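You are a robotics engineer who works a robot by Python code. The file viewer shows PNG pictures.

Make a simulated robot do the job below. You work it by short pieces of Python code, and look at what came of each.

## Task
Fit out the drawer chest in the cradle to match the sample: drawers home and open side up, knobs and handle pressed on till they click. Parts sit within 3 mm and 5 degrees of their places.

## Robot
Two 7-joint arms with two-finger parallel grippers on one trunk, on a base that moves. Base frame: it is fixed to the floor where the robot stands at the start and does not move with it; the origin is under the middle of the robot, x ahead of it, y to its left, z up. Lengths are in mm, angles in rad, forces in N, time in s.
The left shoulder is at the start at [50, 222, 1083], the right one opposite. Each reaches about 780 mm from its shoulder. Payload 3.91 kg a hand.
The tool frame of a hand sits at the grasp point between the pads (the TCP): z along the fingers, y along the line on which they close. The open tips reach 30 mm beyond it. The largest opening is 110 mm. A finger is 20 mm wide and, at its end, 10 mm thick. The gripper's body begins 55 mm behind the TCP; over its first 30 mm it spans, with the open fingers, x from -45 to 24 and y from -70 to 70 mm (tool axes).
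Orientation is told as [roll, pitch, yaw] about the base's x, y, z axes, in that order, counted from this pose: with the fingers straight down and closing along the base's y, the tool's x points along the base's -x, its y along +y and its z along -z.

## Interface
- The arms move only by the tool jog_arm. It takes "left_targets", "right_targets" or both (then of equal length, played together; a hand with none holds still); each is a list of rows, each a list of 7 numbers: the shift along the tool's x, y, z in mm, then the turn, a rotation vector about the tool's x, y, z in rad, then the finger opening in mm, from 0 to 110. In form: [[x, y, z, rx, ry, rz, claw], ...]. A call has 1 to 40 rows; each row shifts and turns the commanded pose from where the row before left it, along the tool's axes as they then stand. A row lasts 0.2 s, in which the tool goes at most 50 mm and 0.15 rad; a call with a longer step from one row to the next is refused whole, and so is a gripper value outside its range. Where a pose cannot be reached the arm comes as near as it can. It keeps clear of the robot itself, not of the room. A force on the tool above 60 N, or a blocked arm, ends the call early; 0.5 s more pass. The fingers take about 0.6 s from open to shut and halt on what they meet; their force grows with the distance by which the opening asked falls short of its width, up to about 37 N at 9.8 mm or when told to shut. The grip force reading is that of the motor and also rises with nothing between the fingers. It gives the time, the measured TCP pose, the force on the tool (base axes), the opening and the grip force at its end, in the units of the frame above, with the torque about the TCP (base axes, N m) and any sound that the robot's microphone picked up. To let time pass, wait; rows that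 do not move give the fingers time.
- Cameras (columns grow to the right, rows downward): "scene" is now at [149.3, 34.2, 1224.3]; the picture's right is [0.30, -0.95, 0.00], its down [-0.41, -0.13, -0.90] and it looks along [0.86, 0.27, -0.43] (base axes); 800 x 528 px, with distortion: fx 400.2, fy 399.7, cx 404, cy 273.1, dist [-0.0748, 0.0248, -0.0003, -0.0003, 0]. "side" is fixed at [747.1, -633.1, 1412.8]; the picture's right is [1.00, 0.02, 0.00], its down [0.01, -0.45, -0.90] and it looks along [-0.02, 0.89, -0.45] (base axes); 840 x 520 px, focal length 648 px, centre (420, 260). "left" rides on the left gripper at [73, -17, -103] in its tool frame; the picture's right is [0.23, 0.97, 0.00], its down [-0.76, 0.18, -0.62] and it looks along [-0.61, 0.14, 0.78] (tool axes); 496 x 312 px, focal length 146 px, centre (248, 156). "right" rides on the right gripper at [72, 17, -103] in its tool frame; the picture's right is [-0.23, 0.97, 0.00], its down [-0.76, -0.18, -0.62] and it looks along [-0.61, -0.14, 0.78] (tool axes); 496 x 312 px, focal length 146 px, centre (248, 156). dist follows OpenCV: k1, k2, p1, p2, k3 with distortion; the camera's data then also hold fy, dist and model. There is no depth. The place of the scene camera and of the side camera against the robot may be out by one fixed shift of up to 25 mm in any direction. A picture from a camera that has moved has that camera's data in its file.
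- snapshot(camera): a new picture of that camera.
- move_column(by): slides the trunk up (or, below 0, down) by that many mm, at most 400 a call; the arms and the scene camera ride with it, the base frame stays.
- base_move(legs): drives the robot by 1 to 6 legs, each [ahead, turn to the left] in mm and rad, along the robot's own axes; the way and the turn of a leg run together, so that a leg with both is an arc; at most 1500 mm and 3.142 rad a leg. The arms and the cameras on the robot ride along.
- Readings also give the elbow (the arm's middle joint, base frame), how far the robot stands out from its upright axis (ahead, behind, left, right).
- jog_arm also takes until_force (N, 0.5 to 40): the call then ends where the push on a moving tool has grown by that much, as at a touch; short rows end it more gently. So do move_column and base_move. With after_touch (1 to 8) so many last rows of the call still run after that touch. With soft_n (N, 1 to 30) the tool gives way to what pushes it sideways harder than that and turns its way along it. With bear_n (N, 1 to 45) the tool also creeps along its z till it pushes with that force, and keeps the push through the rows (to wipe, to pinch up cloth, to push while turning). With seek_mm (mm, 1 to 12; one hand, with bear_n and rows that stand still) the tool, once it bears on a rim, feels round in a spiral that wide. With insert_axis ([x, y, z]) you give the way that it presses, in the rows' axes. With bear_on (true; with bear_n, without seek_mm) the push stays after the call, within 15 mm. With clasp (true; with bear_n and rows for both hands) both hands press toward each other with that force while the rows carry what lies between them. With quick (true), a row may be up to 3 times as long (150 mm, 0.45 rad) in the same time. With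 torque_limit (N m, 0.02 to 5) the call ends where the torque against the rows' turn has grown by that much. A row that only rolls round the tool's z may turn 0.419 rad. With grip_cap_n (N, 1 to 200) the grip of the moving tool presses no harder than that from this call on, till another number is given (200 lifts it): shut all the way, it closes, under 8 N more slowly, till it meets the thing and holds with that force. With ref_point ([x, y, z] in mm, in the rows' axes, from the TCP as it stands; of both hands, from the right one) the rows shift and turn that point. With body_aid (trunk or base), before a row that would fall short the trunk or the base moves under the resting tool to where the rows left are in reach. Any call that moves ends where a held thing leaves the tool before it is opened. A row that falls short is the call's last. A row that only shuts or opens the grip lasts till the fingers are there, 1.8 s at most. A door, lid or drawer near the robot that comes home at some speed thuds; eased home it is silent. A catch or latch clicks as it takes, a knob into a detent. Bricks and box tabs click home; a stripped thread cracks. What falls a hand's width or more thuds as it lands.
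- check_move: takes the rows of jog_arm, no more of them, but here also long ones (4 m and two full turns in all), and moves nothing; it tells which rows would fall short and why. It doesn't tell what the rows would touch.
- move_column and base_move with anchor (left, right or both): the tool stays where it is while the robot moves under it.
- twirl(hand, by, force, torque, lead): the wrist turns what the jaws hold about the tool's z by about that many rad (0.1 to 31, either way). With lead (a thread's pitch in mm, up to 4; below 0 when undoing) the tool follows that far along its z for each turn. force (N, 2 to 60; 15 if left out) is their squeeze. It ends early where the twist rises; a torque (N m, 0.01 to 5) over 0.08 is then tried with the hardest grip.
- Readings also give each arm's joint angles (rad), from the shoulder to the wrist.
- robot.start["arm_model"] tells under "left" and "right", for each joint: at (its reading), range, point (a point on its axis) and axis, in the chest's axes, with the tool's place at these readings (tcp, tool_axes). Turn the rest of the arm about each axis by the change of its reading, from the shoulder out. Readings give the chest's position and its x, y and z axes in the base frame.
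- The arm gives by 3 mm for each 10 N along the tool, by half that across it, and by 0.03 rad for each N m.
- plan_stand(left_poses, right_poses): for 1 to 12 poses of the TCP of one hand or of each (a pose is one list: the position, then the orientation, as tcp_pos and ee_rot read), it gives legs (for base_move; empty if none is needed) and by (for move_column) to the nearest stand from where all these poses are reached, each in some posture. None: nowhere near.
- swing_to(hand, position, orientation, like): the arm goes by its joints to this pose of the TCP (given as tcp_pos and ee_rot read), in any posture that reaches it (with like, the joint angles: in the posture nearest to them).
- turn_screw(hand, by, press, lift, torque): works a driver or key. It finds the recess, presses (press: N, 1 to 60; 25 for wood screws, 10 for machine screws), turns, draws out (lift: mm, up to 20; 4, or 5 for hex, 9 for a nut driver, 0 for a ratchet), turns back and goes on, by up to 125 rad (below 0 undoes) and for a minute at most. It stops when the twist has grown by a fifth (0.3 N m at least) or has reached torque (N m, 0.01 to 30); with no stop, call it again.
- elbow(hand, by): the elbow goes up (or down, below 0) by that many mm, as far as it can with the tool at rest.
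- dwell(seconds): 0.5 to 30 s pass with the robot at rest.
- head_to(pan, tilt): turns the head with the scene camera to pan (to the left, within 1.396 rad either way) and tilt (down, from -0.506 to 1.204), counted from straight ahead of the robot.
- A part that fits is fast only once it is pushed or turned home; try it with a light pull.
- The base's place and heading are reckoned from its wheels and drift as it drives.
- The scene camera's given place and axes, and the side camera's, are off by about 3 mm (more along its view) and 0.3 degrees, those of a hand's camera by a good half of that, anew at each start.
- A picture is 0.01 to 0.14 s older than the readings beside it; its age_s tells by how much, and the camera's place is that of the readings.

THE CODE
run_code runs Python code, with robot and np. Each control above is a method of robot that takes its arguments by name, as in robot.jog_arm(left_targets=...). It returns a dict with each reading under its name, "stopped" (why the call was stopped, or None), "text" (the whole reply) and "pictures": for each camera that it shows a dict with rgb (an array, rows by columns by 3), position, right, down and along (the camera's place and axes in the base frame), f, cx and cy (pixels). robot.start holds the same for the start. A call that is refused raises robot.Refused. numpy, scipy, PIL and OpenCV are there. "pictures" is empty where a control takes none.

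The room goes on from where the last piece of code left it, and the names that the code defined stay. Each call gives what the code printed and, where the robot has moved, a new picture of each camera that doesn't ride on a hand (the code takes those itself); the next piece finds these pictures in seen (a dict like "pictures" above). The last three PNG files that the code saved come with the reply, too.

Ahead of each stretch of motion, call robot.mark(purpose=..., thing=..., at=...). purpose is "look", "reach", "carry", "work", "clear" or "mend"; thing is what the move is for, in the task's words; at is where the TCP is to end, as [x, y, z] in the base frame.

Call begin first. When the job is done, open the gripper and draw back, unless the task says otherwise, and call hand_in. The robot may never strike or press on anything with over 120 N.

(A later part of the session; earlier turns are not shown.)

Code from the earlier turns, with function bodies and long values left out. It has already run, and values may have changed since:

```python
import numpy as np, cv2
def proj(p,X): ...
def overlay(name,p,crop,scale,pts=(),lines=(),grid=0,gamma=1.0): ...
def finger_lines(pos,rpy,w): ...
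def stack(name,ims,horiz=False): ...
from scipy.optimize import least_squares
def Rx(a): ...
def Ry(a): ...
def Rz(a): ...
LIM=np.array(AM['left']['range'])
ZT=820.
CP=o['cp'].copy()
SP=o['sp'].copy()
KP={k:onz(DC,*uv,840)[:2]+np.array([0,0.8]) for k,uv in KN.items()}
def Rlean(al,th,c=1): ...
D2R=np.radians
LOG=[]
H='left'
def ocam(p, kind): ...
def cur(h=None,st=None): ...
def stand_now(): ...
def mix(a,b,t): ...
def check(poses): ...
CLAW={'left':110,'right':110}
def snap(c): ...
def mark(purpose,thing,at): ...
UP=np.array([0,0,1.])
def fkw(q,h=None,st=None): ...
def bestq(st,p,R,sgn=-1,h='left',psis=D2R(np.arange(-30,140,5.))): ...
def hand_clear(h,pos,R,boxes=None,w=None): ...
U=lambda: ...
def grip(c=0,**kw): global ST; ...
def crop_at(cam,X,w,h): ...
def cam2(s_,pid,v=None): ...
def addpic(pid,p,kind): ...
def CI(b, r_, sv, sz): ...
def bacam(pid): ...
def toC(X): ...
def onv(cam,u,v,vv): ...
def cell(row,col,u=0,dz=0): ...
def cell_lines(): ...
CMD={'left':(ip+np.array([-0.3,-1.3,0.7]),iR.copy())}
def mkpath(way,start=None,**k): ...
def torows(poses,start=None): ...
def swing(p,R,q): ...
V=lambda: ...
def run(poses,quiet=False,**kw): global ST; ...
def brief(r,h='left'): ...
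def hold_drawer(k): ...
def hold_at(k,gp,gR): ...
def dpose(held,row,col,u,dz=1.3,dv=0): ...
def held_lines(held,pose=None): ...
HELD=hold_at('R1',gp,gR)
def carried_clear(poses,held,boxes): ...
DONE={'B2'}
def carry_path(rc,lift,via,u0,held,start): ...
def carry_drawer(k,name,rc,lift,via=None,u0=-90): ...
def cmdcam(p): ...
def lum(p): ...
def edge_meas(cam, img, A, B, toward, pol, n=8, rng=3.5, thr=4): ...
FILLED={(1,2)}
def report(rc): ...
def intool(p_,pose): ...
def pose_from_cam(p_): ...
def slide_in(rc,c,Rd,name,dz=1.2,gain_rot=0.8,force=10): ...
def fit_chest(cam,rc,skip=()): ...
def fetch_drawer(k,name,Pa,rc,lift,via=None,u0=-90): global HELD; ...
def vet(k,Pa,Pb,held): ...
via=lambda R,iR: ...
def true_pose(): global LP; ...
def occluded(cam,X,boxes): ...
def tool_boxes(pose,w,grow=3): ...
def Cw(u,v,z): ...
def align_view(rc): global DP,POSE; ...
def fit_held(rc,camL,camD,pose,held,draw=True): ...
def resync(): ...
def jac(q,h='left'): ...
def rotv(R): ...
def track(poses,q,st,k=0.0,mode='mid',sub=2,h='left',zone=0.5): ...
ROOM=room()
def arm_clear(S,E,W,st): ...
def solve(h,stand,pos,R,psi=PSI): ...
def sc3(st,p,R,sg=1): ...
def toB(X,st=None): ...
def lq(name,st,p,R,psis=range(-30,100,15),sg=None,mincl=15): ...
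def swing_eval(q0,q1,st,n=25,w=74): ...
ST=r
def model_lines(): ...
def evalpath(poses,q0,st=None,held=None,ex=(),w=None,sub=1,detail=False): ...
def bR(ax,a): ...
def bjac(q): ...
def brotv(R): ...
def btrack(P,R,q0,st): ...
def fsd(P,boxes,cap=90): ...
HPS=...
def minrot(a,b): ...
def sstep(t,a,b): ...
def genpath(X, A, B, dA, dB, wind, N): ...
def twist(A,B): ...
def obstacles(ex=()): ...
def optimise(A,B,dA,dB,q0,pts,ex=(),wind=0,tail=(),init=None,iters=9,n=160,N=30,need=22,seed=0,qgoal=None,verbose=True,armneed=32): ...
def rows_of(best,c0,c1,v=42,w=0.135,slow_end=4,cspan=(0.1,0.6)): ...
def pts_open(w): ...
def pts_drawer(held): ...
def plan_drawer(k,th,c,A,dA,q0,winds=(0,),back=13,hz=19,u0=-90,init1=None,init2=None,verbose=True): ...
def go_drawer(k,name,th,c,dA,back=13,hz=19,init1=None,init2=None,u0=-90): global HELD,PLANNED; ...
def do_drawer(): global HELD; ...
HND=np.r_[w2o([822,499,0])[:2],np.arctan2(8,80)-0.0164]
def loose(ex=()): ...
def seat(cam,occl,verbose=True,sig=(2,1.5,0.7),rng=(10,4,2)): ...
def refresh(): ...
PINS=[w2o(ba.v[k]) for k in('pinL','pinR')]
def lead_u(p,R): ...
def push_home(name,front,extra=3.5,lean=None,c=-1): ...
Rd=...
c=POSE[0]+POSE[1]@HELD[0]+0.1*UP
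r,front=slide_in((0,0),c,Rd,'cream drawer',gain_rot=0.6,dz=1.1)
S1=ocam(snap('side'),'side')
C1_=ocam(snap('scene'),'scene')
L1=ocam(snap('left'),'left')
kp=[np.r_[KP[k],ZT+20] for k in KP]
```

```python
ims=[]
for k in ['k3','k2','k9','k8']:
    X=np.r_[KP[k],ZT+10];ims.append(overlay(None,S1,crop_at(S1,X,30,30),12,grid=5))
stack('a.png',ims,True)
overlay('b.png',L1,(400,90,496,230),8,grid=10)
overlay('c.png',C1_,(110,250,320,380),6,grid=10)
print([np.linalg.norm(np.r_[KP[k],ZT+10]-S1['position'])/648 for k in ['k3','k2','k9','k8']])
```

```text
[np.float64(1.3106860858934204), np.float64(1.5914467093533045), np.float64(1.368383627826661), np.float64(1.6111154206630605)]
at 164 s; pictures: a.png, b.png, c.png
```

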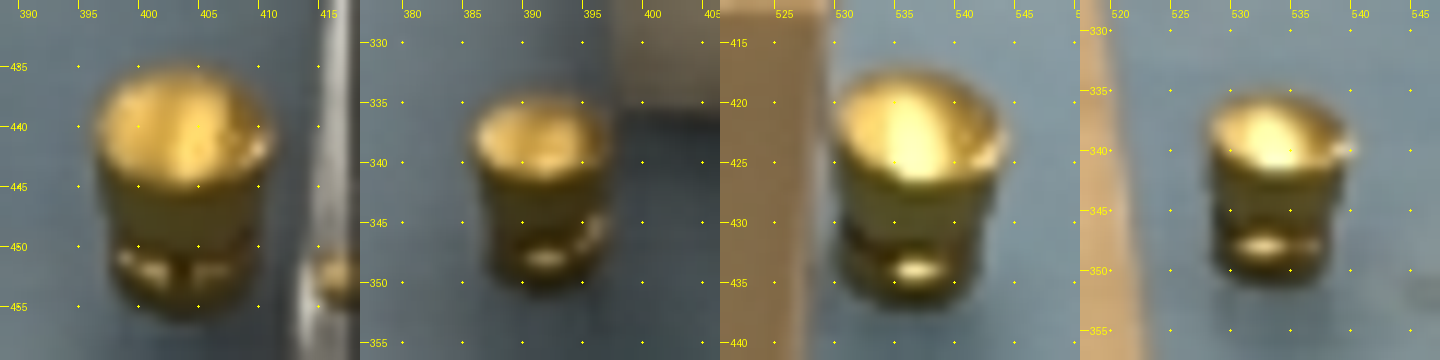

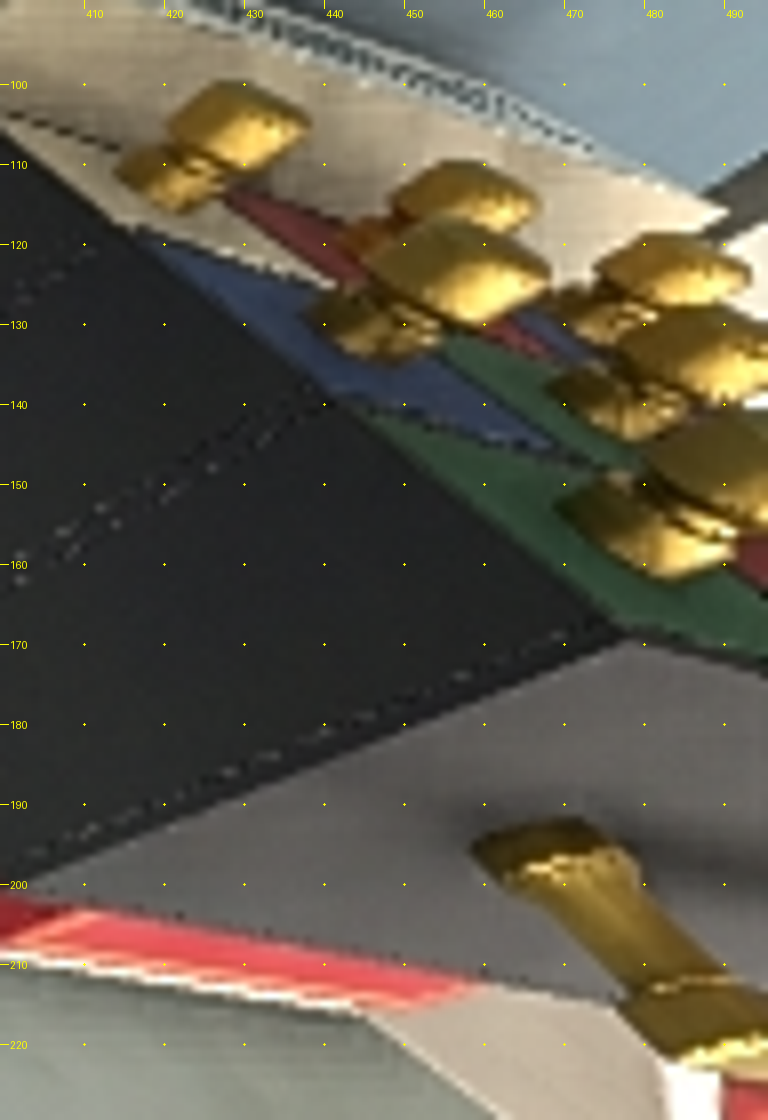

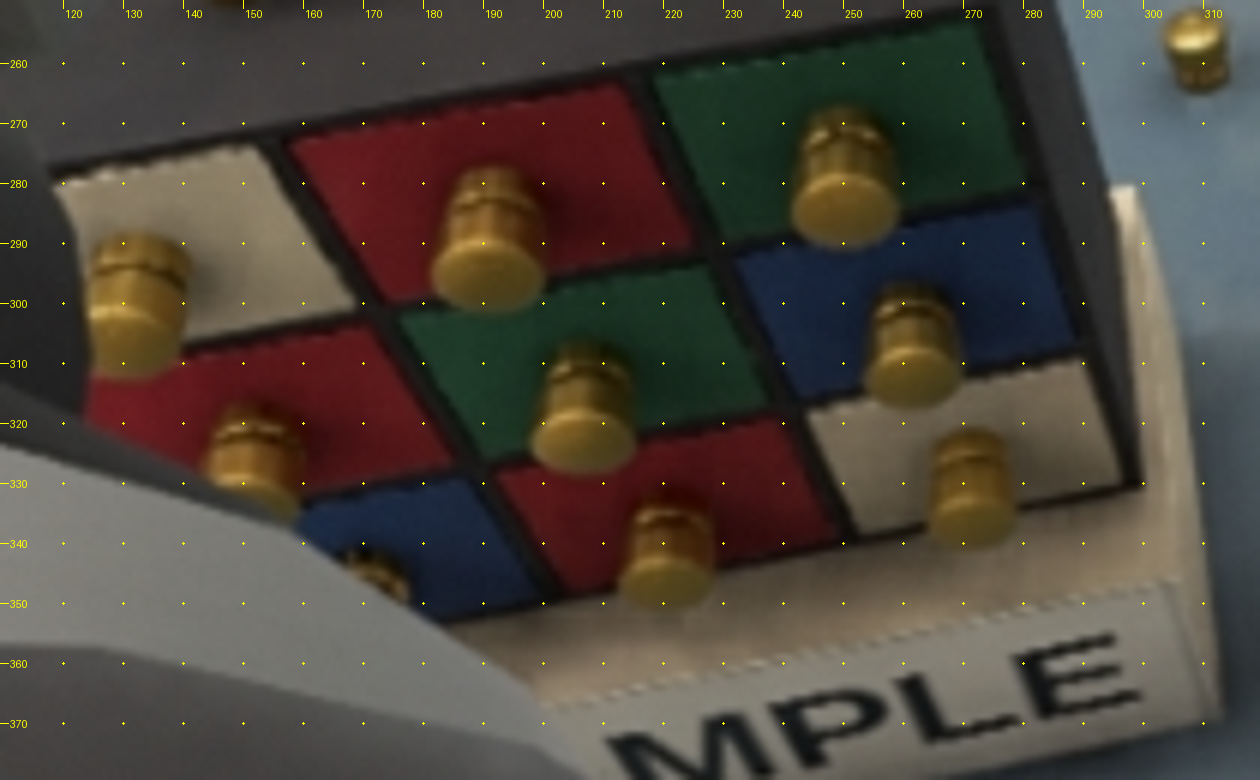

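```python
np.set_printoptions(precision=2,suppress=True,linewidth=170)
def Rpress(roll,th,c=-1): return Rz(CP[3])@Rx(roll)@Ry(-np.pi/2)@Rlean(0,th,c)
def kpick(k,al,th,c=-1,hz=4.5,a0=-6,xy=None):
    R=Rlean(al,th,c);foot=np.r_[KP[k] if xy is None else xy,ZT]
    p=foot+a0*np.array([np.cos(al),np.sin(al),0])+(hz+10*np.sin(th))*UP-30*R[:,2];return p,R
def kheld(th,c=-1,hz=4.5,a0=-6):
    p,R=kpick(None,0,th,c,hz,a0,xy=np.zeros(2));return R.T@(np.r_[0,0,ZT]-p),R.T@-UP
def kput(rc,u,roll,th,c=-1,hp=None):
    R=Rpress(roll,th,c);hp=kheld(th,c)[0] if hp is None else hp;return cell(*rc,u,21)-R@hp,R
st=stand_now();print(st,fkw(ST['left_joint angles'])[2])
for th in (32,40,48):
  for rc in [(0,0),(0,2),(2,0),(2,2)]:
    out=[]
    for roll in range(-75,46,15):
        p,R=kput(rc,0,D2R(roll),D2R(th));b=bestq(st,p,R)
        out.append('%d:%s'%(roll,'-' if b is None or b[0]<0 else '%.2f/%.1f/%.1f'%(b[0],b[1][5],b[1][6])))
    print(th,rc,' '.join(out))
for k in KP:
  for th in (32,40,48):
    out=[]
    for al in range(-180,180,20):
        p,R=kpick(k,D2R(al),D2R(th));hc=hand_clear(H,p,R,loose([k])+[b for n,b in ROOM.items() if n!='table'],w=34)
        if hc<4: continue
        b=bestq(st,p,R)
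        if b is not None and b[0]>0.35: out.append('%d:%.2f/%.1f/%.1f/h%d'%(al,b[0],b[1][5],b[1][6],hc))
    print(k,th,' '.join(out))
```

```text
(280.9, 297.9, np.float64(-1.1491096603077369), 1224.1) [ 504.1   343.23 1224.1 ]
32 (0, 0) -75:0.18/-1.9/-2.9 -60:0.30/-1.9/-2.8 -45:0.22/-1.8/-2.9 -30:0.25/-1.9/2.9 -15:0.42/-1.8/2.8 0:0.48/-1.8/2.6 15:0.43/-1.8/2.4 30:0.39/-1.8/2.1 45:0.27/-1.9/1.9
32 (0, 2) -75:0.58/-1.7/-2.7 -60:0.44/-1.6/-2.8 -45:0.51/-1.8/2.8 -30:0.61/-1.7/2.7 -15:0.79/-1.6/2.6 0:0.67/-1.7/2.3 15:0.60/-1.7/2.0 30:0.50/-1.8/1.7 45:0.34/-1.8/1.4
32 (2, 0) -75:0.25/-1.9/-2.6 -60:0.34/-1.9/-2.7 -45:0.32/-1.8/-2.9 -30:0.33/-1.9/2.8 -15:0.43/-1.8/2.8 0:0.52/-1.7/2.7 15:0.51/-1.8/2.4 30:0.44/-1.8/2.2 45:0.30/-1.8/1.9
32 (2, 2) -75:0.69/-1.7/-2.6 -60:0.52/-1.6/-2.8 -45:0.45/-1.6/2.8 -30:0.69/-1.7/2.7 -15:0.83/-1.6/2.6 0:0.81/-1.6/2.3 15:0.72/-1.6/2.1 30:0.62/-1.7/1.7 45:-
40 (0, 0) -75:0.46/-1.8/-2.7 -60:0.35/-1.7/-2.9 -45:0.47/-1.8/2.7 -30:0.48/-1.8/2.8 -15:0.65/-1.7/2.7 0:0.66/-1.7/2.5 15:0.58/-1.7/2.3 30:0.46/-1.8/2.1 45:0.32/-1.8/1.8
40 (0, 2) -75:0.63/-1.6/-2.7 -60:0.39/-1.5/-2.8 -45:0.72/-1.7/2.7 -30:0.77/-1.6/2.6 -15:0.91/-1.6/2.5 0:0.84/-1.6/2.2 15:0.71/-1.7/2.0 30:0.53/-1.8/1.7 45:0.34/-1.9/1.3
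40 (2, 0) -75:0.45/-1.8/-2.5 -60:0.40/-1.7/-2.7 -45:0.24/-1.6/-2.9 -30:0.52/-1.7/2.7 -15:0.63/-1.7/2.7 0:0.71/-1.7/2.6 15:0.64/-1.7/2.3 30:0.51/-1.7/2.1 45:0.37/-1.8/1.9
40 (2, 2) -75:0.75/-1.6/-2.6 -60:0.50/-1.5/-2.8 -45:0.43/-1.5/2.8 -30:0.85/-1.6/2.5 -15:0.95/-1.6/2.5 0:0.92/-1.5/2.3 15:0.79/-1.6/2.0 30:0.66/-1.7/1.7 45:-
48 (0, 0) -75:0.43/-1.6/-2.8 -60:0.24/-1.5/2.8 -45:0.39/-1.6/2.8 -30:0.56/-1.6/2.7 -15:0.80/-1.6/2.6 0:0.73/-1.7/2.4 15:0.62/-1.7/2.2 30:0.49/-1.7/2.0 45:0.36/-1.8/1.8
48 (0, 2) -75:0.58/-1.5/-2.7 -60:0.34/-1.4/2.8 -45:0.83/-1.5/2.6 -30:0.94/-1.5/2.6 -15:1.03/-1.5/2.4 0:0.91/-1.5/2.2 15:0.77/-1.6/1.9 30:0.55/-1.7/1.6 45:-
48 (2, 0) -75:0.44/-0.8/2.8 -60:0.37/-1.1/2.4 -45:0.17/-1.5/2.9 -30:0.57/-1.5/2.7 -15:0.85/-1.6/2.6 0:0.83/-1.6/2.5 15:0.72/-1.7/2.2 30:0.59/-1.7/2.0 45:0.43/-1.8/1.8
48 (2, 2) -75:0.77/-1.4/-2.6 -60:0.42/-1.4/-2.8 -45:0.50/-1.4/2.7 -30:0.96/-1.5/2.5 -15:1.16/-1.5/2.4 0:1.05/-1.5/2.2 15:0.89/-1.6/1.9 30:0.67/-1.7/1.6 45:-
k1 32 -20:0.43/-0.6/0.9/h49 0:0.58/-0.2/0.6/h50
k1 40 
k1 48 
k2 32 -160:0.53/-1.6/-0.1/h6 -140:0.63/-1.5/0.1/h14 -120:0.82/-1.5/0.2/h20 -100:0.78/-1.5/0.3/h23 -80:0.65/-1.4/0.5/h16 -60:0.62/-1.3/0.6/h9
k2 40 -180:0.40/-1.8/-1.4/h9 -160:0.51/-1.7/-0.0/h7 -140:0.70/-1.7/0.1/h15 -120:0.74/-1.6/0.2/h21 -100:0.84/-1.6/0.3/h25 -40:0.46/-1.3/0.7/h7
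k2 48 -160:0.44/-1.8/0.1/h7 -140:0.58/-1.7/0.2/h16 -120:0.69/-1.7/0.3/h22 -100:0.75/-1.6/0.3/h25 -40:0.38/-1.4/0.5/h7 160:0.36/-1.5/-1.5/h5
k3 32 
k3 40 -180:1.00/-1.5/-0.7/h5
k3 48 -180:0.86/-1.6/-0.6/h6
k4 32 -180:1.02/-0.1/-1.6/h37 -160:0.83/-0.1/-0.7/h30 -140:0.97/-0.5/-1.2/h30 -120:1.09/-0.9/-1.2/h35 -100:1.09/-1.1/-1.1/h42 120:0.70/-1.0/1.2/h40 140:1.42/-0.7/1.2/h35 160:1.40/-0.3/1.3/h35
k4 40 -180:0.67/-0.2/-0.5/h37 -160:0.35/-0.3/0.1/h29 -140:0.64/-0.5/-0.8/h28 -120:0.78/-1.0/-1.0/h32 -100:0.90/-1.1/-1.0/h31 120:0.50/-1.1/1.1/h28 140:1.32/-0.8/1.0/h34 160:1.24/-0.4/0.8/h35
k4 48 -180:0.54/-0.5/-2.4/h37 -120:0.55/-1.0/-0.8/h30 -100:0.65/-1.2/-0.9/h19 140:0.82/-1.1/2.0/h23 160:1.12/-0.6/0.5/h35
k5 32 -180:0.79/-0.1/-0.3/h35 -160:0.91/-0.4/-1.1/h33 -140:0.94/-0.8/-1.2/h35 -120:1.03/-1.0/-1.1/h39 -100:0.96/-1.2/-1.0/h42 120:0.98/-1.0/2.0/h37 140:1.17/-0.5/1.3/h30 160:0.87/-0.3/1.0/h30
k5 40 -160:0.51/-0.5/-0.6/h31 -140:0.60/-0.9/-1.0/h33 -120:0.92/-1.1/-0.9/h30 -100:0.77/-1.2/-1.0/h31 120:1.09/-0.8/1.1/h34 140:1.01/-0.4/1.0/h28 160:0.49/-0.2/0.2/h29
k5 48 -120:0.70/-1.1/-0.8/h19 -100:0.46/-1.3/-0.9/h19 120:1.07/-0.9/0.9/h25 140:0.98/-0.7/2.3/h26
k6 32 -180:0.64/-0.3/-0.9/h41 -160:0.68/-0.7/-1.2/h38 -140:0.82/-1.0/-1.1/h40 -120:1.02/-1.2/-1.0/h43 -100:0.99/-1.3/-0.9/h42 100:0.80/-0.9/1.6/h42 120:0.78/-0.5/1.2/h37 140:0.89/-0.3/1.1/h33 160:0.68/-0.1/0.0/h36
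k6 40 -140:0.53/-1.1/-0.9/h40 -120:0.86/-1.2/-0.9/h33 -100:0.74/-1.3/-0.9/h30 100:0.63/-1.0/1.5/h31 120:0.85/-0.6/1.0/h34 140:0.51/-0.5/0.6/h31
k6 48 -120:0.62/-1.3/-0.8/h24 -100:0.40/-1.3/-0.9/h18 100:0.67/-1.1/1.0/h20 120:0.65/-0.7/0.8/h31
k7 32 -180:0.51/-0.7/-1.5/h43 -160:0.67/-0.9/-1.2/h44 -140:0.85/-1.1/-1.1/h45 -120:0.98/-1.2/-0.9/h49 -100:0.46/-1.3/-0.9/h53 80:0.45/-1.1/1.4/h42 100:0.82/-0.7/1.8/h42 120:0.88/-0.4/2.3/h46 140:0.62/-0.2/-2.7/h45 160:0.50/-0.5/-1.9/h45
k7 40 -140:0.59/-1.2/-0.9/h32 -120:0.80/-1.3/-0.9/h40 100:0.43/-0.8/1.6/h30 120:0.41/-0.3/1.2/h38 140:0.50/-0.2/-0.1/h41
k7 48 -140:0.37/-1.2/-0.8/h20 -120:0.63/-1.3/-0.8/h31 100:0.54/-0.8/1.0/h18
k8 32 -140:0.37/-1.2/-0.7/h27 -120:0.45/-1.4/-0.6/h42 -100:0.49/-1.4/-0.4/h42 -80:0.99/-1.5/-0.3/h59 -60:0.83/-1.6/-0.2/h57 20:0.69/-1.4/0.7/h44 40:0.76/-1.2/1.0/h45 60:0.79/-1.0/1.4/h49 80:0.66/-0.7/1.7/h48 100:0.49/-0.4/0.7/h30
k8 40 -140:0.43/-1.3/-0.6/h27 -80:0.80/-1.6/-0.4/h50 40:0.41/-1.4/0.9/h32 60:0.55/-1.1/1.2/h40 80:0.36/-0.7/1.4/h46
k8 48 -140:0.43/-1.4/-0.5/h27
k9 32 60:0.73/-0.9/1.6/h8
k9 40 60:0.38/-0.9/1.4/h8 80:0.48/-0.5/1.8/h6
k9 48
at 164 s; pictures: none, as the robot has not moved
```

```python
from scipy.optimize import minimize
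from scipy.ndimage import gaussian_filter
KS=dict(rh=9.2,h0=10.,h1=19.5,rf=8.,hf=5.,rn=6.)
def circ(c,ax,r,n=32):
    e1=np.cross(ax,[0.3,0.5,0.81]);e1/=np.linalg.norm(e1);e2=np.cross(ax,e1);t=np.linspace(0,2*np.pi,n,endpoint=False)[:,None];return c+r*(np.cos(t)*e1+np.sin(t)*e2)
def kparts(foot,up,K=None):
    K=K or KS
    return [np.r_[circ(foot+up*a,up,r),circ(foot+up*b,up,r)] for a,b,r in((K['h0'],K['h1'],K['rh']),(0,K['hf'],K['rf']),(K['hf'],K['h0'],K['rn']))]
def sil(cam,parts,crop,ss=8,blur=0.6):
    w,h=crop[2]-crop[0],crop[3]-crop[1];im=np.zeros((h*ss,w*ss),np.uint8)
    for P in parts:
        q=(proj(cam,P)-crop[:2]+0.5)*ss-0.5;hull=cv2.convexHull((q*16).round().astype(np.int32));cv2.fillConvexPoly(im,hull,255,cv2.LINE_AA,4)
    return gaussian_filter(im.reshape(h,ss,w,ss).mean((1,3))/255.,blur)
def brass(cam,crop):
    a=cam['rgb'][crop[1]:crop[3],crop[0]:crop[2]].astype(float);return (0.6*a[...,0]+0.4*a[...,1]-a[...,2])/(a.sum(2)/3+25)
def kmask(cam,X,R=17):
    q=proj(cam,np.r_[circ(X,UP,R),circ(X+8*UP,UP,R),circ(X-8*UP,UP,R)]);crop=np.r_[np.floor(q.min(0))-1,np.ceil(q.max(0))+2].astype(int)
    crop=np.clip(crop,0,[cam['rgb'].shape[1],cam['rgb'].shape[0]]*2);b=brass(cam,crop);lo=np.percentile(b,25);return np.clip((b-lo-0.06)/0.45,0,1),crop
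def kfit(cams,xy,free_shape=False,show=None):
    MM=[kmask(c,np.r_[xy,ZT+10]) for c in cams]
    def f(x):
        K=dict(KS)
        if free_shape: K.update(rh=x[2],h1=x[3],rf=x[4])
        return np.concatenate([(sil(c,kparts(np.r_[x[:2],ZT],UP,K),cr)-m).ravel() for c,(m,cr) in zip(cams,MM)])
    x0=np.r_[xy,[KS['rh'],KS['h1'],KS['rf']]] if free_shape else np.array(xy,float)
    r=least_squares(lambda d:f(x0+d-100),np.full(len(x0),100.),diff_step=0.003,loss='soft_l1',f_scale=0.3);return x0+r.x-100
def klines(foot,up):
    L=[]
    for hh,r in((KS['h1'],KS['rh']),(0,KS['rf'])):
        P=circ(foot+up*hh,up,r,16);L+=list(zip(P,np.roll(P,1,0)))
    return L
for k,cams in(('k2',(S1,C1_,L1)),('k3',(S1,C1_,L1)),('k8',(S1,C1_,L1)),('k9',(S1,)),('k1',(S1,))):
    print(k,KP[k],[kfit([c],KP[k]) for c in cams],'all',kfit(cams,KP[k],True))
# pins
def pinfit(cam,rc):
    b=cell(*rc,0,21);X=cell(*rc,-3.5,21);return X
ims=[overlay(None,L1,(50,50,290,160),6,lines=[(cell(r,c,0,21),cell(r,c,-7,21)) for r in range(3) for c in range(3)]),overlay(None,C1_,(420,160,600,290),8,lines=[(cell(r,c,0,21),cell(r,c,-7,21)) for r in range(3) for c in range(3)])]
stack('a.png',ims)
overlay('b.png',S1,(400,280,490,470),7,lines=[(cell(r,c,0,21),cell(r,c,-7,21)) for r in range(3) for c in range(3)]+[(Cw(40,s_*40,0),Cw(40,s_*40,7)) for s_ in(1,-1)])
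```

```text
k2 [698.78 205.64] [array([698.75, 207.1 ]), array([699.84, 206.5 ]), array([700.5 , 208.77])] all [699.4  206.71   9.08  20.29   7.12]
k3 [724.23 -24.41] [array([724.11, -23.9 ]), array([725.66, -24.78]), array([727.42, -22.61])] all [724.73 -23.9    9.43  19.64   7.32]
k8 [921.74 205.13] [array([922.04, 205.74]), array([923.99, 205.76]), array([924.22, 207.79])] all [922.34 205.83   8.56  19.68   6.65]
k9 [896.23   9.75] [array([896.15,  11.  ])] all [896.39  10.97   8.85  18.89   7.15]
k1 [549.41 477.99] [array([548.29, 480.72])] all [548.37 480.15   8.2   19.52   6.74]
at 164 s; pictures: a.png, b.png
```

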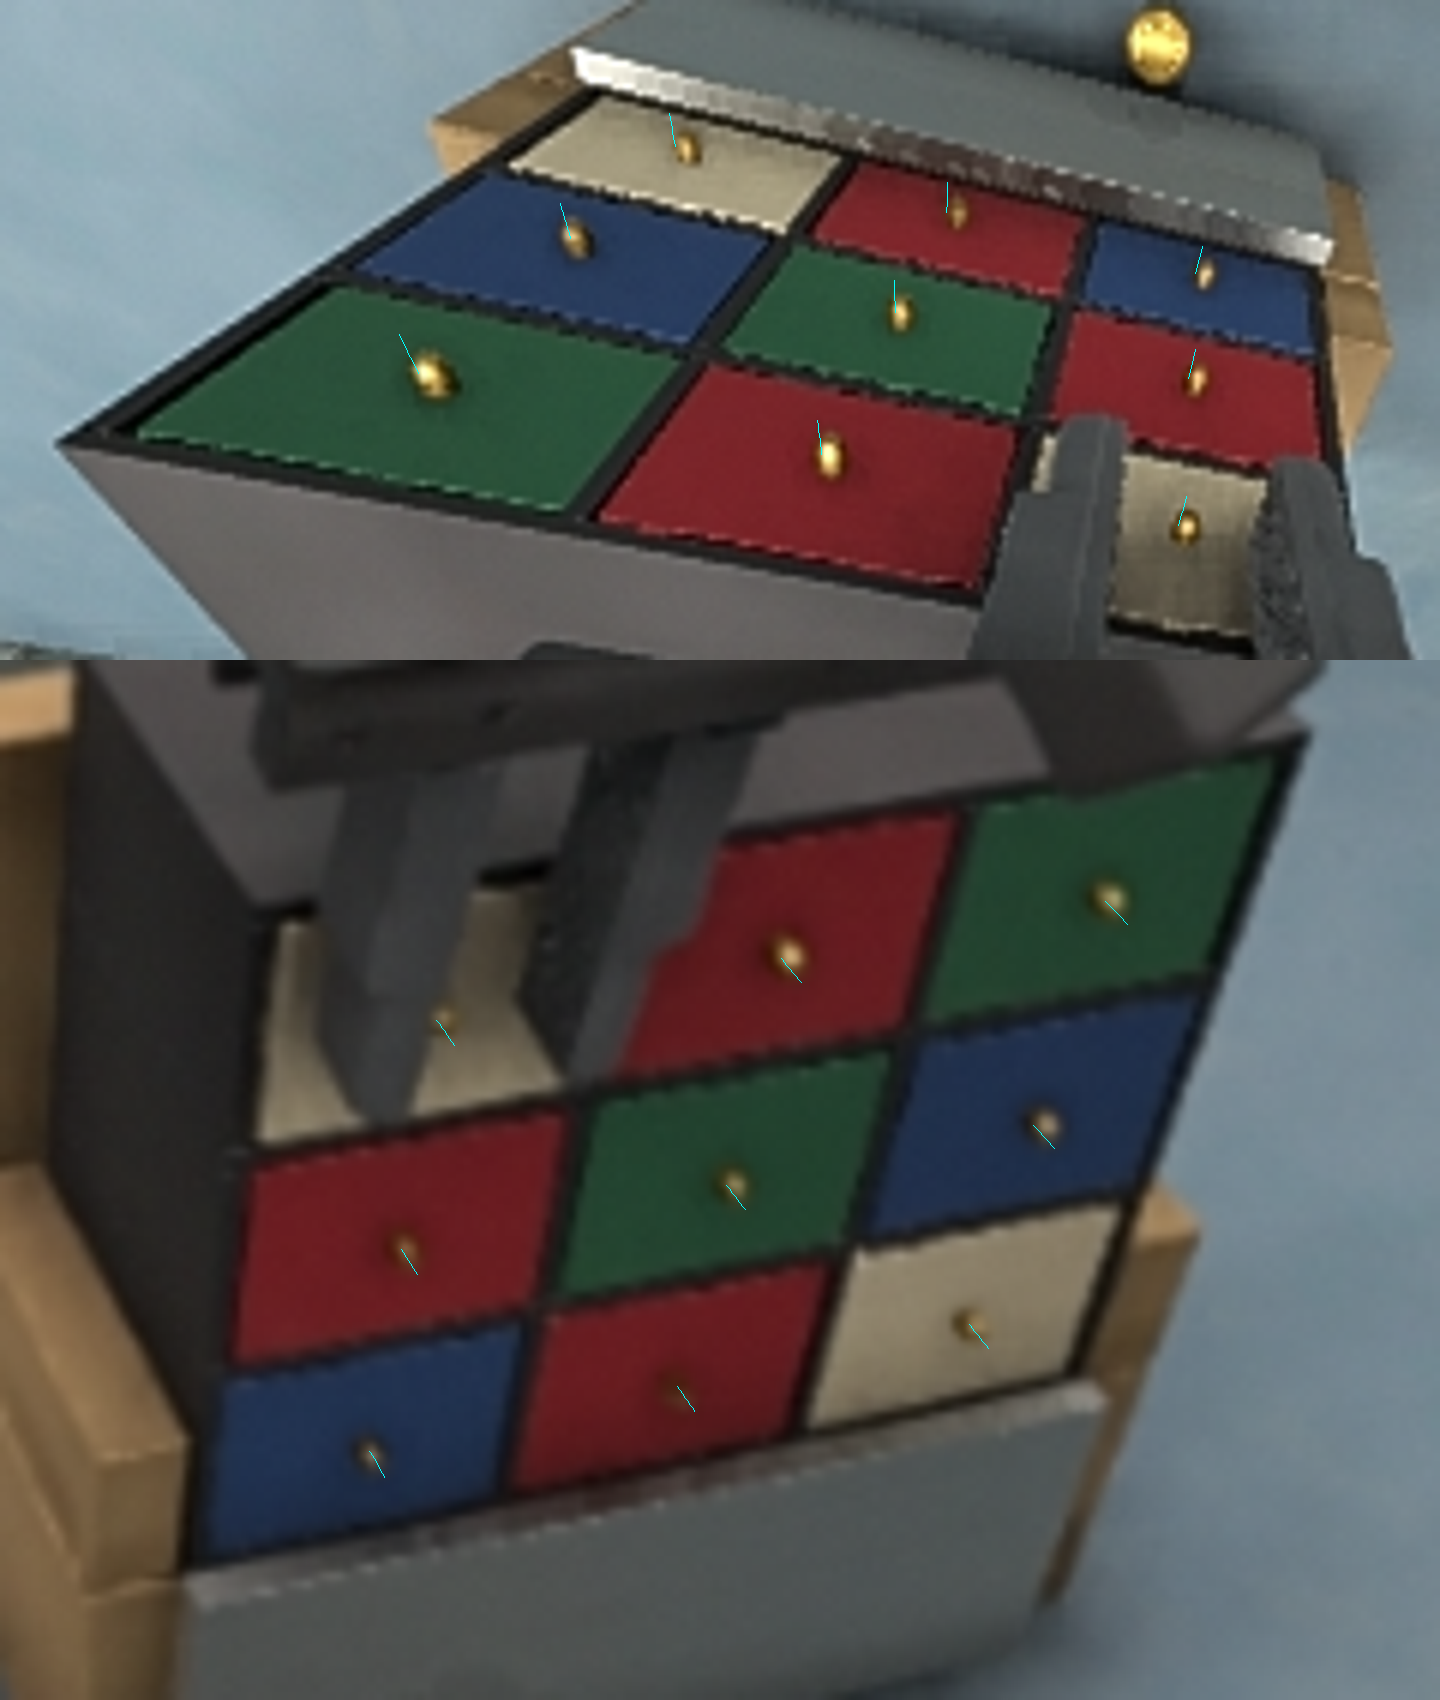

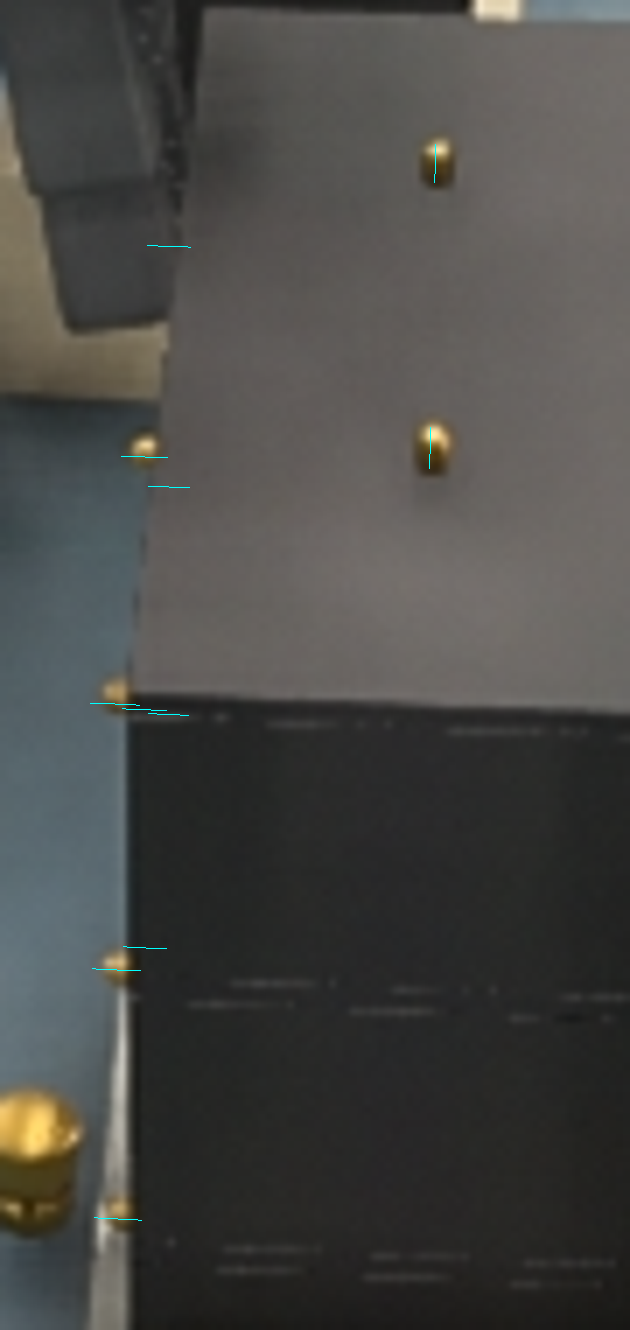

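```python
Ls,dx=seat(L1,tool_boxes(cur(),24))
Cs,dx2=seat(C1_,tool_boxes(cur(),24)+[(cur()[0]+cur()[1]@np.array([73,-17,-108]),cur()[1],np.array([25,25,25]))])
def capsule(b,ax,L=6,r=2.5):
    return [np.concatenate([circ(b,ax,r)]+[circ(b+ax*(L-r+r*np.sin(t)),ax,r*np.cos(t)+1e-3) for t in np.linspace(0,np.pi/2,5)])]
def pinmask(cam,X):
    q=proj(cam,X)[0];n=int(np.ceil(6*cam['f']/((X-cam['position'])@cam['along'])))+2;crop=np.r_[np.round(q)-n,np.round(q)+n+1].astype(int)
    a=cam['rgb'][crop[1]:crop[3],crop[0]:crop[2]].astype(float);ch=a/(a.sum(2,keepdims=True)+20);bg=np.median(np.r_[ch[0],ch[-1],ch[:,0],ch[:,-1]],0)
    br=np.array([0.47,0.35,0.11]);d=br-bg;return np.clip(((ch-bg)@d/(d@d)-0.1)/0.8,0,1),crop
PM={}
for r_ in range(3):
  for c in range(3):
    if (r_,c)==(0,0): cams=[Ls]
    else: cams=[Ls,Cs]
    MM=[pinmask(cm,cell(r_,c,-3,21.5)) for cm in cams]
    f=lambda x:np.concatenate([(sil(cm,capsule(cell(r_,c,0,21)+(x[0]-100)*V()+(x[1]-100)*UP,-U(),x[2]-94),cr)-m).ravel() for cm,(m,cr) in zip(cams,MM)]+[[(x[2]-100)*0.2]])
    x=least_squares(f,np.full(3,100.),diff_step=0.003).x-100;PM[r_,c]=x;print((r_,c),'dv dz dL',x)
ims=[overlay(None,Ls,(50,50,290,160),6,lines=[(cell(r,c,0,21),cell(r,c,-6,21)) for r in range(3) for c in range(3)]+cell_lines())]
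stack('a.png',ims)
```

```text
camera seated by [-2.65 -1.91  0.34] n 159 rms 0.49
camera seated by [-1.98 -0.11 -0.41] n 123 rms 0.36
(0, 0) dv dz dL [-0.18 -0.67 -1.17]
(0, 1) dv dz dL [-0.74  0.06  0.08]
(0, 2) dv dz dL [-0.03 -0.02 -0.31]
(1, 0) dv dz dL [-0.2  -0.66 -1.03]
(1, 1) dv dz dL [-0.92 -0.37 -0.58]
(1, 2) dv dz dL [-1.96 -1.25 -1.23]
(2, 0) dv dz dL [ 0.27 -1.58 -1.27]
(2, 1) dv dz dL [-0.13 -2.54 -1.24]
(2, 2) dv dz dL [-0.04 -1.86 -1.87]
at 164 s; pictures: a.png
```

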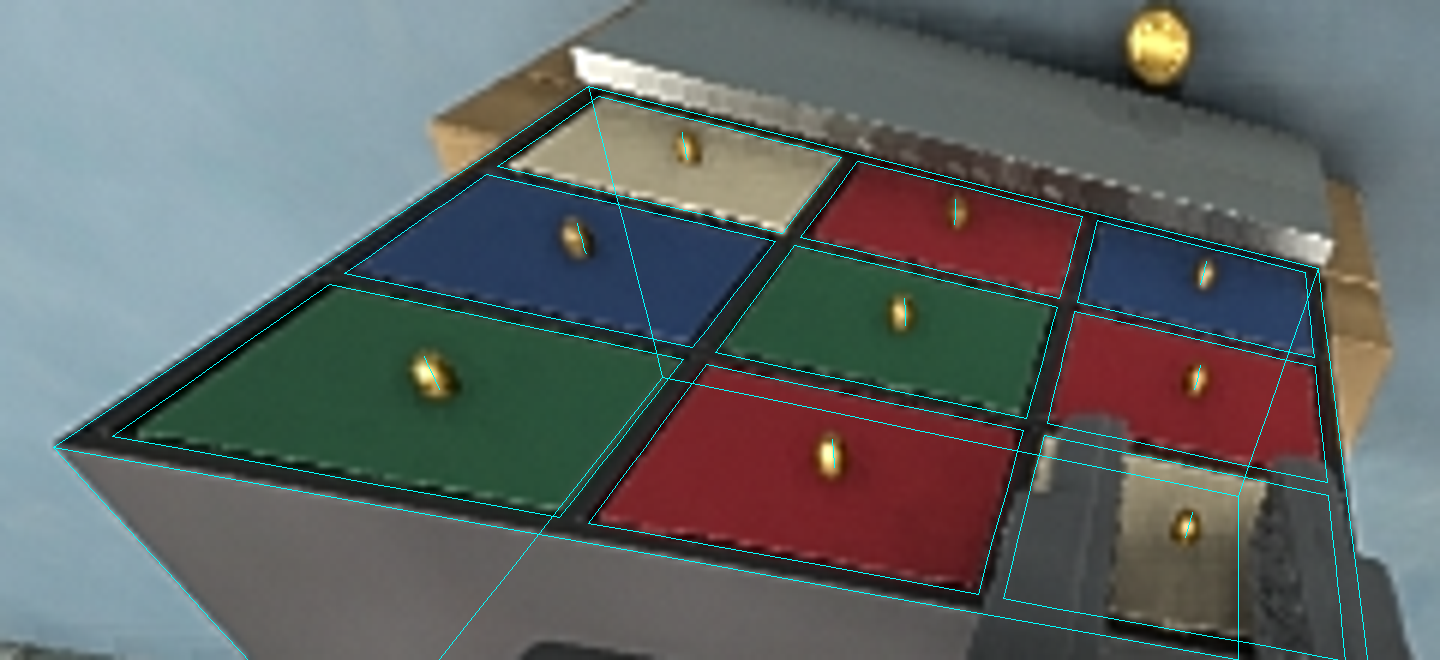

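```python
KP['k2']=np.array([699.3,206.8]);KP['k3']=np.array([724.8,-23.9]);KP['k8']=np.array([922.5,205.8]);KP['k9']=np.array([896.3,10.8]);KP['k1']=np.array([548.8,479.3])
print([ (l.get('left_grip_width'),l.get('left_grip force', l.get('left_grip_force'))) for l in LOG[-8:]]);print(LOG[-1]['text'])
def retime(dense,v=40,w=0.135,slow_end=5,up=2.6):
    c=np.r_[0,np.cumsum([max(np.linalg.norm(b[0]-a[0])/v,np.linalg.norm(rotv(a[1].T@b[1]))/w,1e-9) for a,b in zip(dense,dense[1:])])];n=1
    while True:
        k=np.arange(n);sp=np.minimum(1,np.minimum((k+1)/up,(n-k)/slow_end))
        if sp.sum()>=c[-1]:break
        n+=1
    out=[]
    for x in np.cumsum(sp)/sp.sum()*c[-1]:
        i=max(min(np.searchsorted(c,x),len(c)-1),1);out.append(mix(dense[i-1],dense[i],np.clip((x-c[i-1])/(c[i]-c[i-1]),0,1)))
    return out
def legrows(best,S,E,c0,c1,cspan=(0.05,0.5),**k):
    A,B=best['args'][:2];P,R=genpath(best['x'][None],*best['args'],200);t=np.clip((np.linspace(0,1,201)-cspan[0])/(cspan[1]-cspan[0]),0,1)
    dense=[(S[0],S[1],c0),(A[0],A[1],c0)]+[(P[0,i],R[0,i],c0+(c1-c0)*t[i+1]) for i in range(200)]+[(E[0],E[1],c1)]
    return retime(dense,**k)
def pts_knob(th,c=-1):
    hp,ha=kheld(th,c);return np.r_[pts_open(19),circ(hp,ha,8,6),circ(hp-ha*19,ha,9.5,6)]
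qg=lambda Q:60*np.maximum(0,0.4-np.minimum(Q-LIM[:,0],LIM[:,1]-Q).min(1))
def plan_pick(k,al,th,S,q0,dS=None,out=22,a0=-6,c=-1,wind=0,seed=0,iters=8,init=None,need=30,verbose=True):
    dS=-U() if dS is None else dS;G=kpick(k,al,th,c,a0=a0);A=(S[0]+dS*out,S[1]);B=(G[0]+UP*26,G[1]);qa=track([A+(0,)],q0,stand_now())[-1][0]
    b=optimise(A,B,dS,UP,qa,pts_open(36),[k],wind=wind,tail=[G],need=need,seed=seed,iters=iters,qgoal=qg,init=init,verbose=verbose);b['G']=G;b['S']=S;return b
def plan_put(k,rc,roll,th,S,q0,hp=None,c=-1,wind=0,seed=0,iters=8,init=None,need=30,stop=-16,verbose=True):
    E=kput(rc,stop,roll,th,c,hp);A=(S[0]+UP*22,S[1]);B=(E[0]-U()*14,E[1]);qa=track([A+(0,)],q0,stand_now())[-1][0]
    b=optimise(A,B,UP,-U(),qa,pts_knob(th,c),[k],wind=wind,tail=[E,kput(rc,5,roll,th,c,hp)],need=need,seed=seed,iters=iters,qgoal=qg,init=init,verbose=verbose);b['G']=E;b['S']=S;return b
import time
q0=np.array(ST['left_joint angles']);RES=[]
for al in(-100,-80):
    t0=time.time();th=D2R(40)
    b1=plan_pick('k2',D2R(al),th,CMD[H],q0)
    for roll in(0,):
        b2=plan_put('k2',(0,0),D2R(roll),th,b1['G'],b1['qend']);RES.append((b1['cost']+b2['cost'],al,roll,b1,b2))
    print(al,time.time()-t0)
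```

```text
[(24.2, None), (24.2, None), (78.1, None), (55.8, None), (55.8, None), (55.8, None), (24.3, None), (24.3, None)]
t: 164.2
left_tcp_pos: [738.6, -3.4, 1039.0]
left_ee_rot: [-0.001, -0.175, -0.058]
left_force: [0.0, -0.4, 0.2]
left_ft_torque: [0.02, 0.07, 0.02]
left_grip_width: 24.3
left_grasp_force: 0.0
left_joint angles: [1.888, 0.935, -1.984, 1.78, 1.555, -1.438, 1.909]
left_elbow: [786.9, 272.4, 1273.7]
right_tcp_pos: [388.0, -89.4, 1313.7]
right_ee_rot: [0.0, 0.002, -1.15]
right_force: [-0.3, -0.4, -0.3]
right_ft_torque: [0.03, 0.01, -0.02]
right_grip_width: 109.8
right_grasp_force: 0.0
right_joint angles: [2.121, 0.33, -1.381, 1.391, 2.059, -1.993, 1.22]
right_elbow: [128.4, -91.5, 1375.8]
left joints allow a turn about the tool's z of: [4.887, -1.047]
trunk travel left (down, up): [-464.0, 18.0]
robot x, y, heading: [280.6, 299.6, -1.149]
stands out: [519.0, 293.0, 521.0, 367.0]
chest position: [280.9, 297.9, 1224.1]
chest axes: [[0.4093, -0.9124, 0.0001], [0.9124, 0.4093, 0.0], [-0.0001, 0.0001, 1.0]]
head pan, tilt: [0.799, 0.801]
cost 22 T 22 margin 0.31 arm 42 hand slack 1 err 0.0 |q6| 1.45 [1.4, 0.93, -2.16, 1.82, 1.51, -1.56, 0.34]
cost 32 T 26 margin 0.25 arm 43 hand slack 2 err 0.0 |q6| 1.60 [1.9, 0.61, -2.26, 1.98, 1.06, -1.69, 2.48]
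-100 3.3850443363189697
cost 46 T 18 margin 0.40 arm 9 hand slack 1 err 0.0 |q6| 1.45 [1.42, 0.98, -2.16, 1.71, 1.71, -1.49, 0.44]
cost 48 T 24 margin 0.25 arm 16 hand slack 1 err 0.0 |q6| 1.54 [1.9, 0.61, -2.25, 1.98, 1.06, -1.69, 2.48]
-80 3.3425986766815186
at 164 s; pictures: none, as the robot has not moved
```

```python
_,al,roll,b1,b2=RES[0];al=D2R(al);th=D2R(40)
rows=legrows(b1,b1['S'],b1['G'],CLAW[H],36)
ev=evalpath(rows,q0,ex=['k2'],detail=True)
if check(rows) and ev['arm']>25:
    mark('reach','knob',b1['G'][0]);r=run(rows)
    LA=ocam(snap('left'),'left');SA=ocam(snap('side'),'side')
    foot=np.r_[KP['k2'],ZT]
    stack('a.png',[overlay(None,LA,crop_at(LA,foot,110,80),8,lines=klines(foot,UP)+finger_lines(ST['left_tcp_pos'],ST['left_ee_rot'],36)),overlay(None,SA,crop_at(SA,foot+20*UP,110,80),8,lines=klines(foot,UP))],False)
    print(kfit([LA],KP['k2']),KP['k2'])
```

```text
rows 19 err 0.0 margin 0.31 (j6) arm 43 hand 5 dq 0.13 q [1.4, 0.93, -2.16, 1.82, 1.51, -1.56, 0.34]
   arm  [136, 133, 130, 128, 126, 125, 124, 125, 125, 127, 116, 97, 78, 58, 44, 43, 44, 44, 44]
   hand [5, 30, 54, 72, 85, 89, 89, 84, 75, 65, 57, 48, 40, 46, 44, 31, 24, 24, 24]
check: every row is in reach
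t 168.4 | tcp_pos [698.4, 196.3, 851.0] | force [-0.2, -0.6, 0.5] | grip_width 36.1 | joint angles [1.422, 0.925, -2.182, 1.827, 1.524, -1.557, 0.349] | elbow [791.8, 267.4, 1180.5]
   reading-cmd [ 1.4  2.6 -1.8] 0.007
[699.31 207.29] [699.3 206.8]
at 168 s; pictures: scene, side, a.png
```

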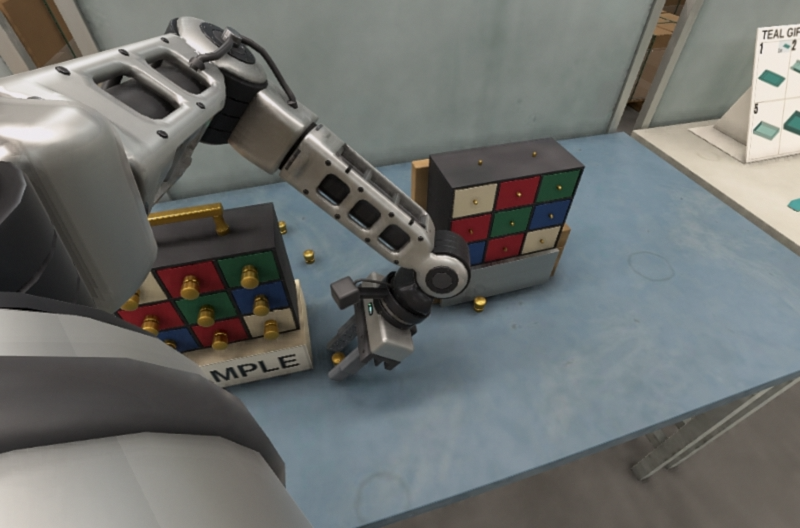

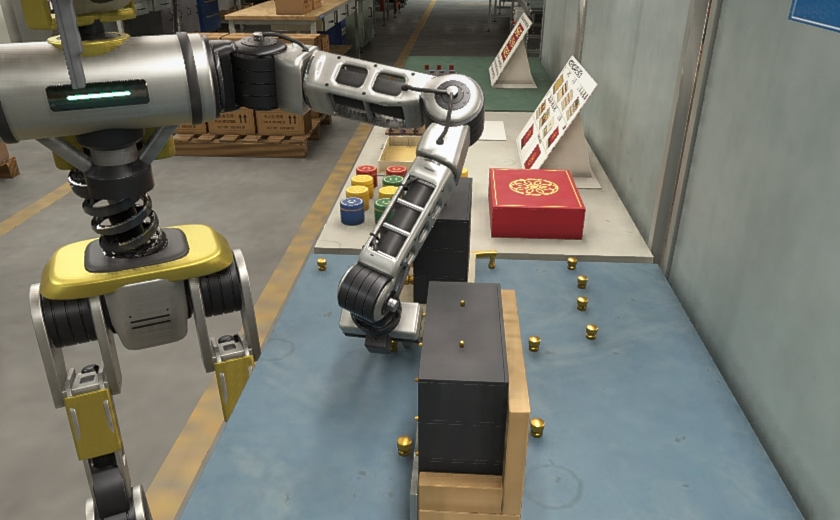

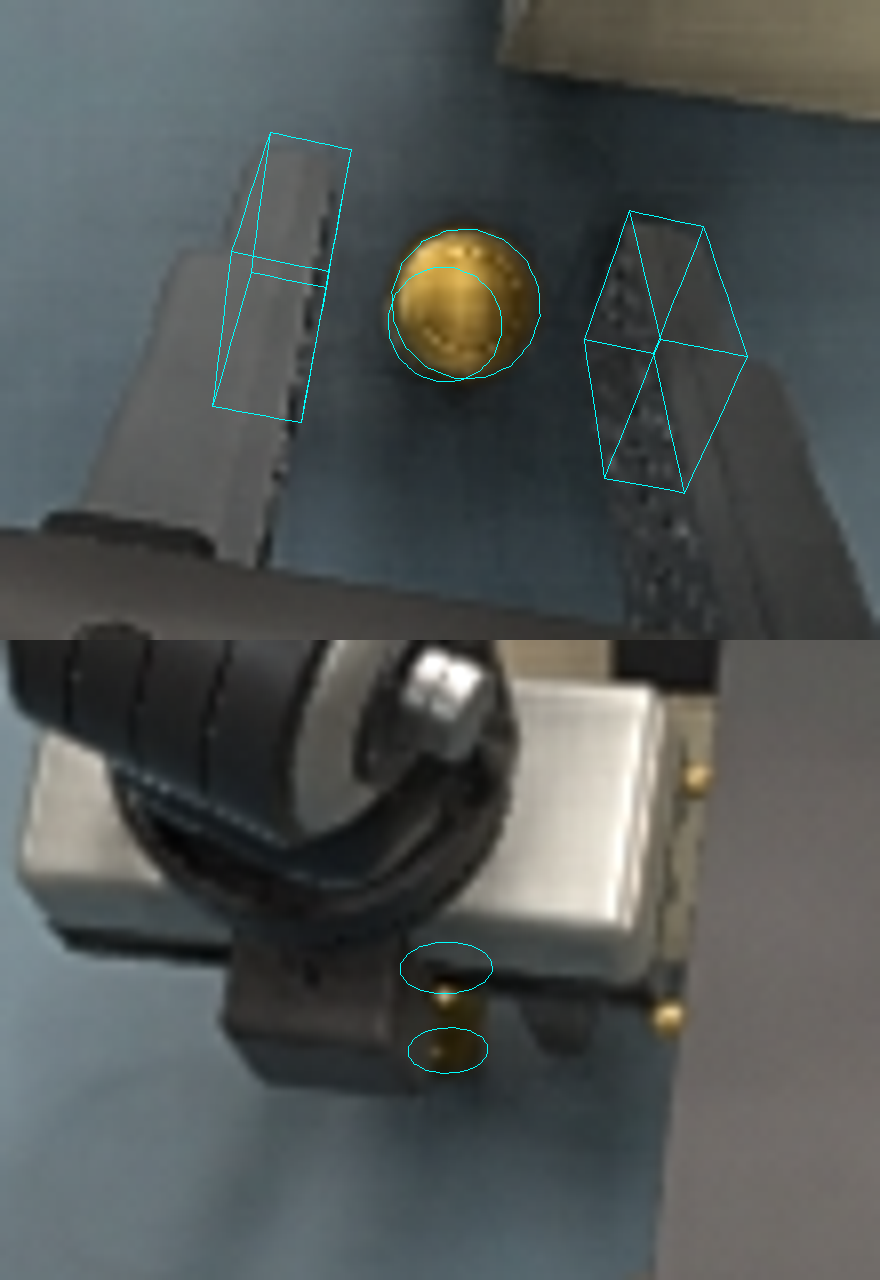

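```python
tp=true_pose();print('cam pose',tp[0],'reading',cur()[0],'cmd',CMD[H][0])
r=grip(0,grip_cap_n=200);print(r['left_grasp_force'])
def toolcam(pic):
    # the calibrated hand camera, in the tool's own frame
    cam=ocam(pic,'left');p,R=pose_from_cam(pic);q=dict(cam);q['position']=R.T@(np.array(cam['position'])-p)
    for k in('right','down','along'): q[k]=R.T@np.array(cam[k])
    return q
def inhand(pic,hp,ha,fit_r=False):
    # knob across its axis, from the hand camera
    tc=toolcam(pic);e1=np.array([0,1.,0]);e2=np.cross(ha,e1);q=proj(tc,hp-ha*15)[0];crop=np.r_[np.round(q)-17,np.round(q)+18].astype(int)
    b=brass(tc,crop);m=np.clip((b-0.12)/0.35,0,1)
    def f(x):
        K=dict(KS,rh=KS['rh']+x[2]-100);return (sil(tc,kparts(hp+(x[0]-100)*e1+(x[1]-100)*e2,-ha,K),crop)-m).ravel()
    x=least_squares(f,np.full(3,100.),diff_step=0.003,loss='soft_l1',f_scale=0.3).x-100
    return hp+x[0]*e1+x[1]*e2,x
tp=true_pose();p_,R_=cur();pm=(tp[0]+p_)/2;print('cam pose',tp[0],'reading',p_)
hp=R_.T@(np.r_[KP['k2'],ZT]-pm);ha=R_.T@-UP;print('by kinematics',hp,ha,'nominal',kheld(th))
hp,x=inhand(LP,hp,ha);print('by picture',hp,x)
tc=toolcam(LP);overlay('a.png',tc,crop_at(tc,hp,80,70),12,lines=klines(hp,-ha))
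```

```text
cam pose [697.03 194.54 852.17] reading [698.4 196.3 851. ] cmd [696.99 193.72 852.79]
t 168.9 | tcp_pos [698.3, 196.2, 850.9] | force [-0.4, 0.7, -0.3] | grip_width 16.3 | joint angles [1.422, 0.925, -2.182, 1.827, 1.524, -1.555, 0.349] | elbow [791.8, 267.4, 1180.5]
   >>  {'left_mean force': [-0.59, -0.24, -0.18]}
37.1
cam pose [696.93 194.57 852.17] reading [698.3 196.2 850.9]
by kinematics [-12.35  -0.44  32.36] [-0.65 -0.    0.76] nominal (array([-11.62,   0.  ,  34.51]), array([-0.64,  0.  ,  0.77]))
by picture [-10.91   0.76  33.58] [ 1.21 -1.89 -0.8 ]
at 169 s; pictures: scene, side, a.png
```

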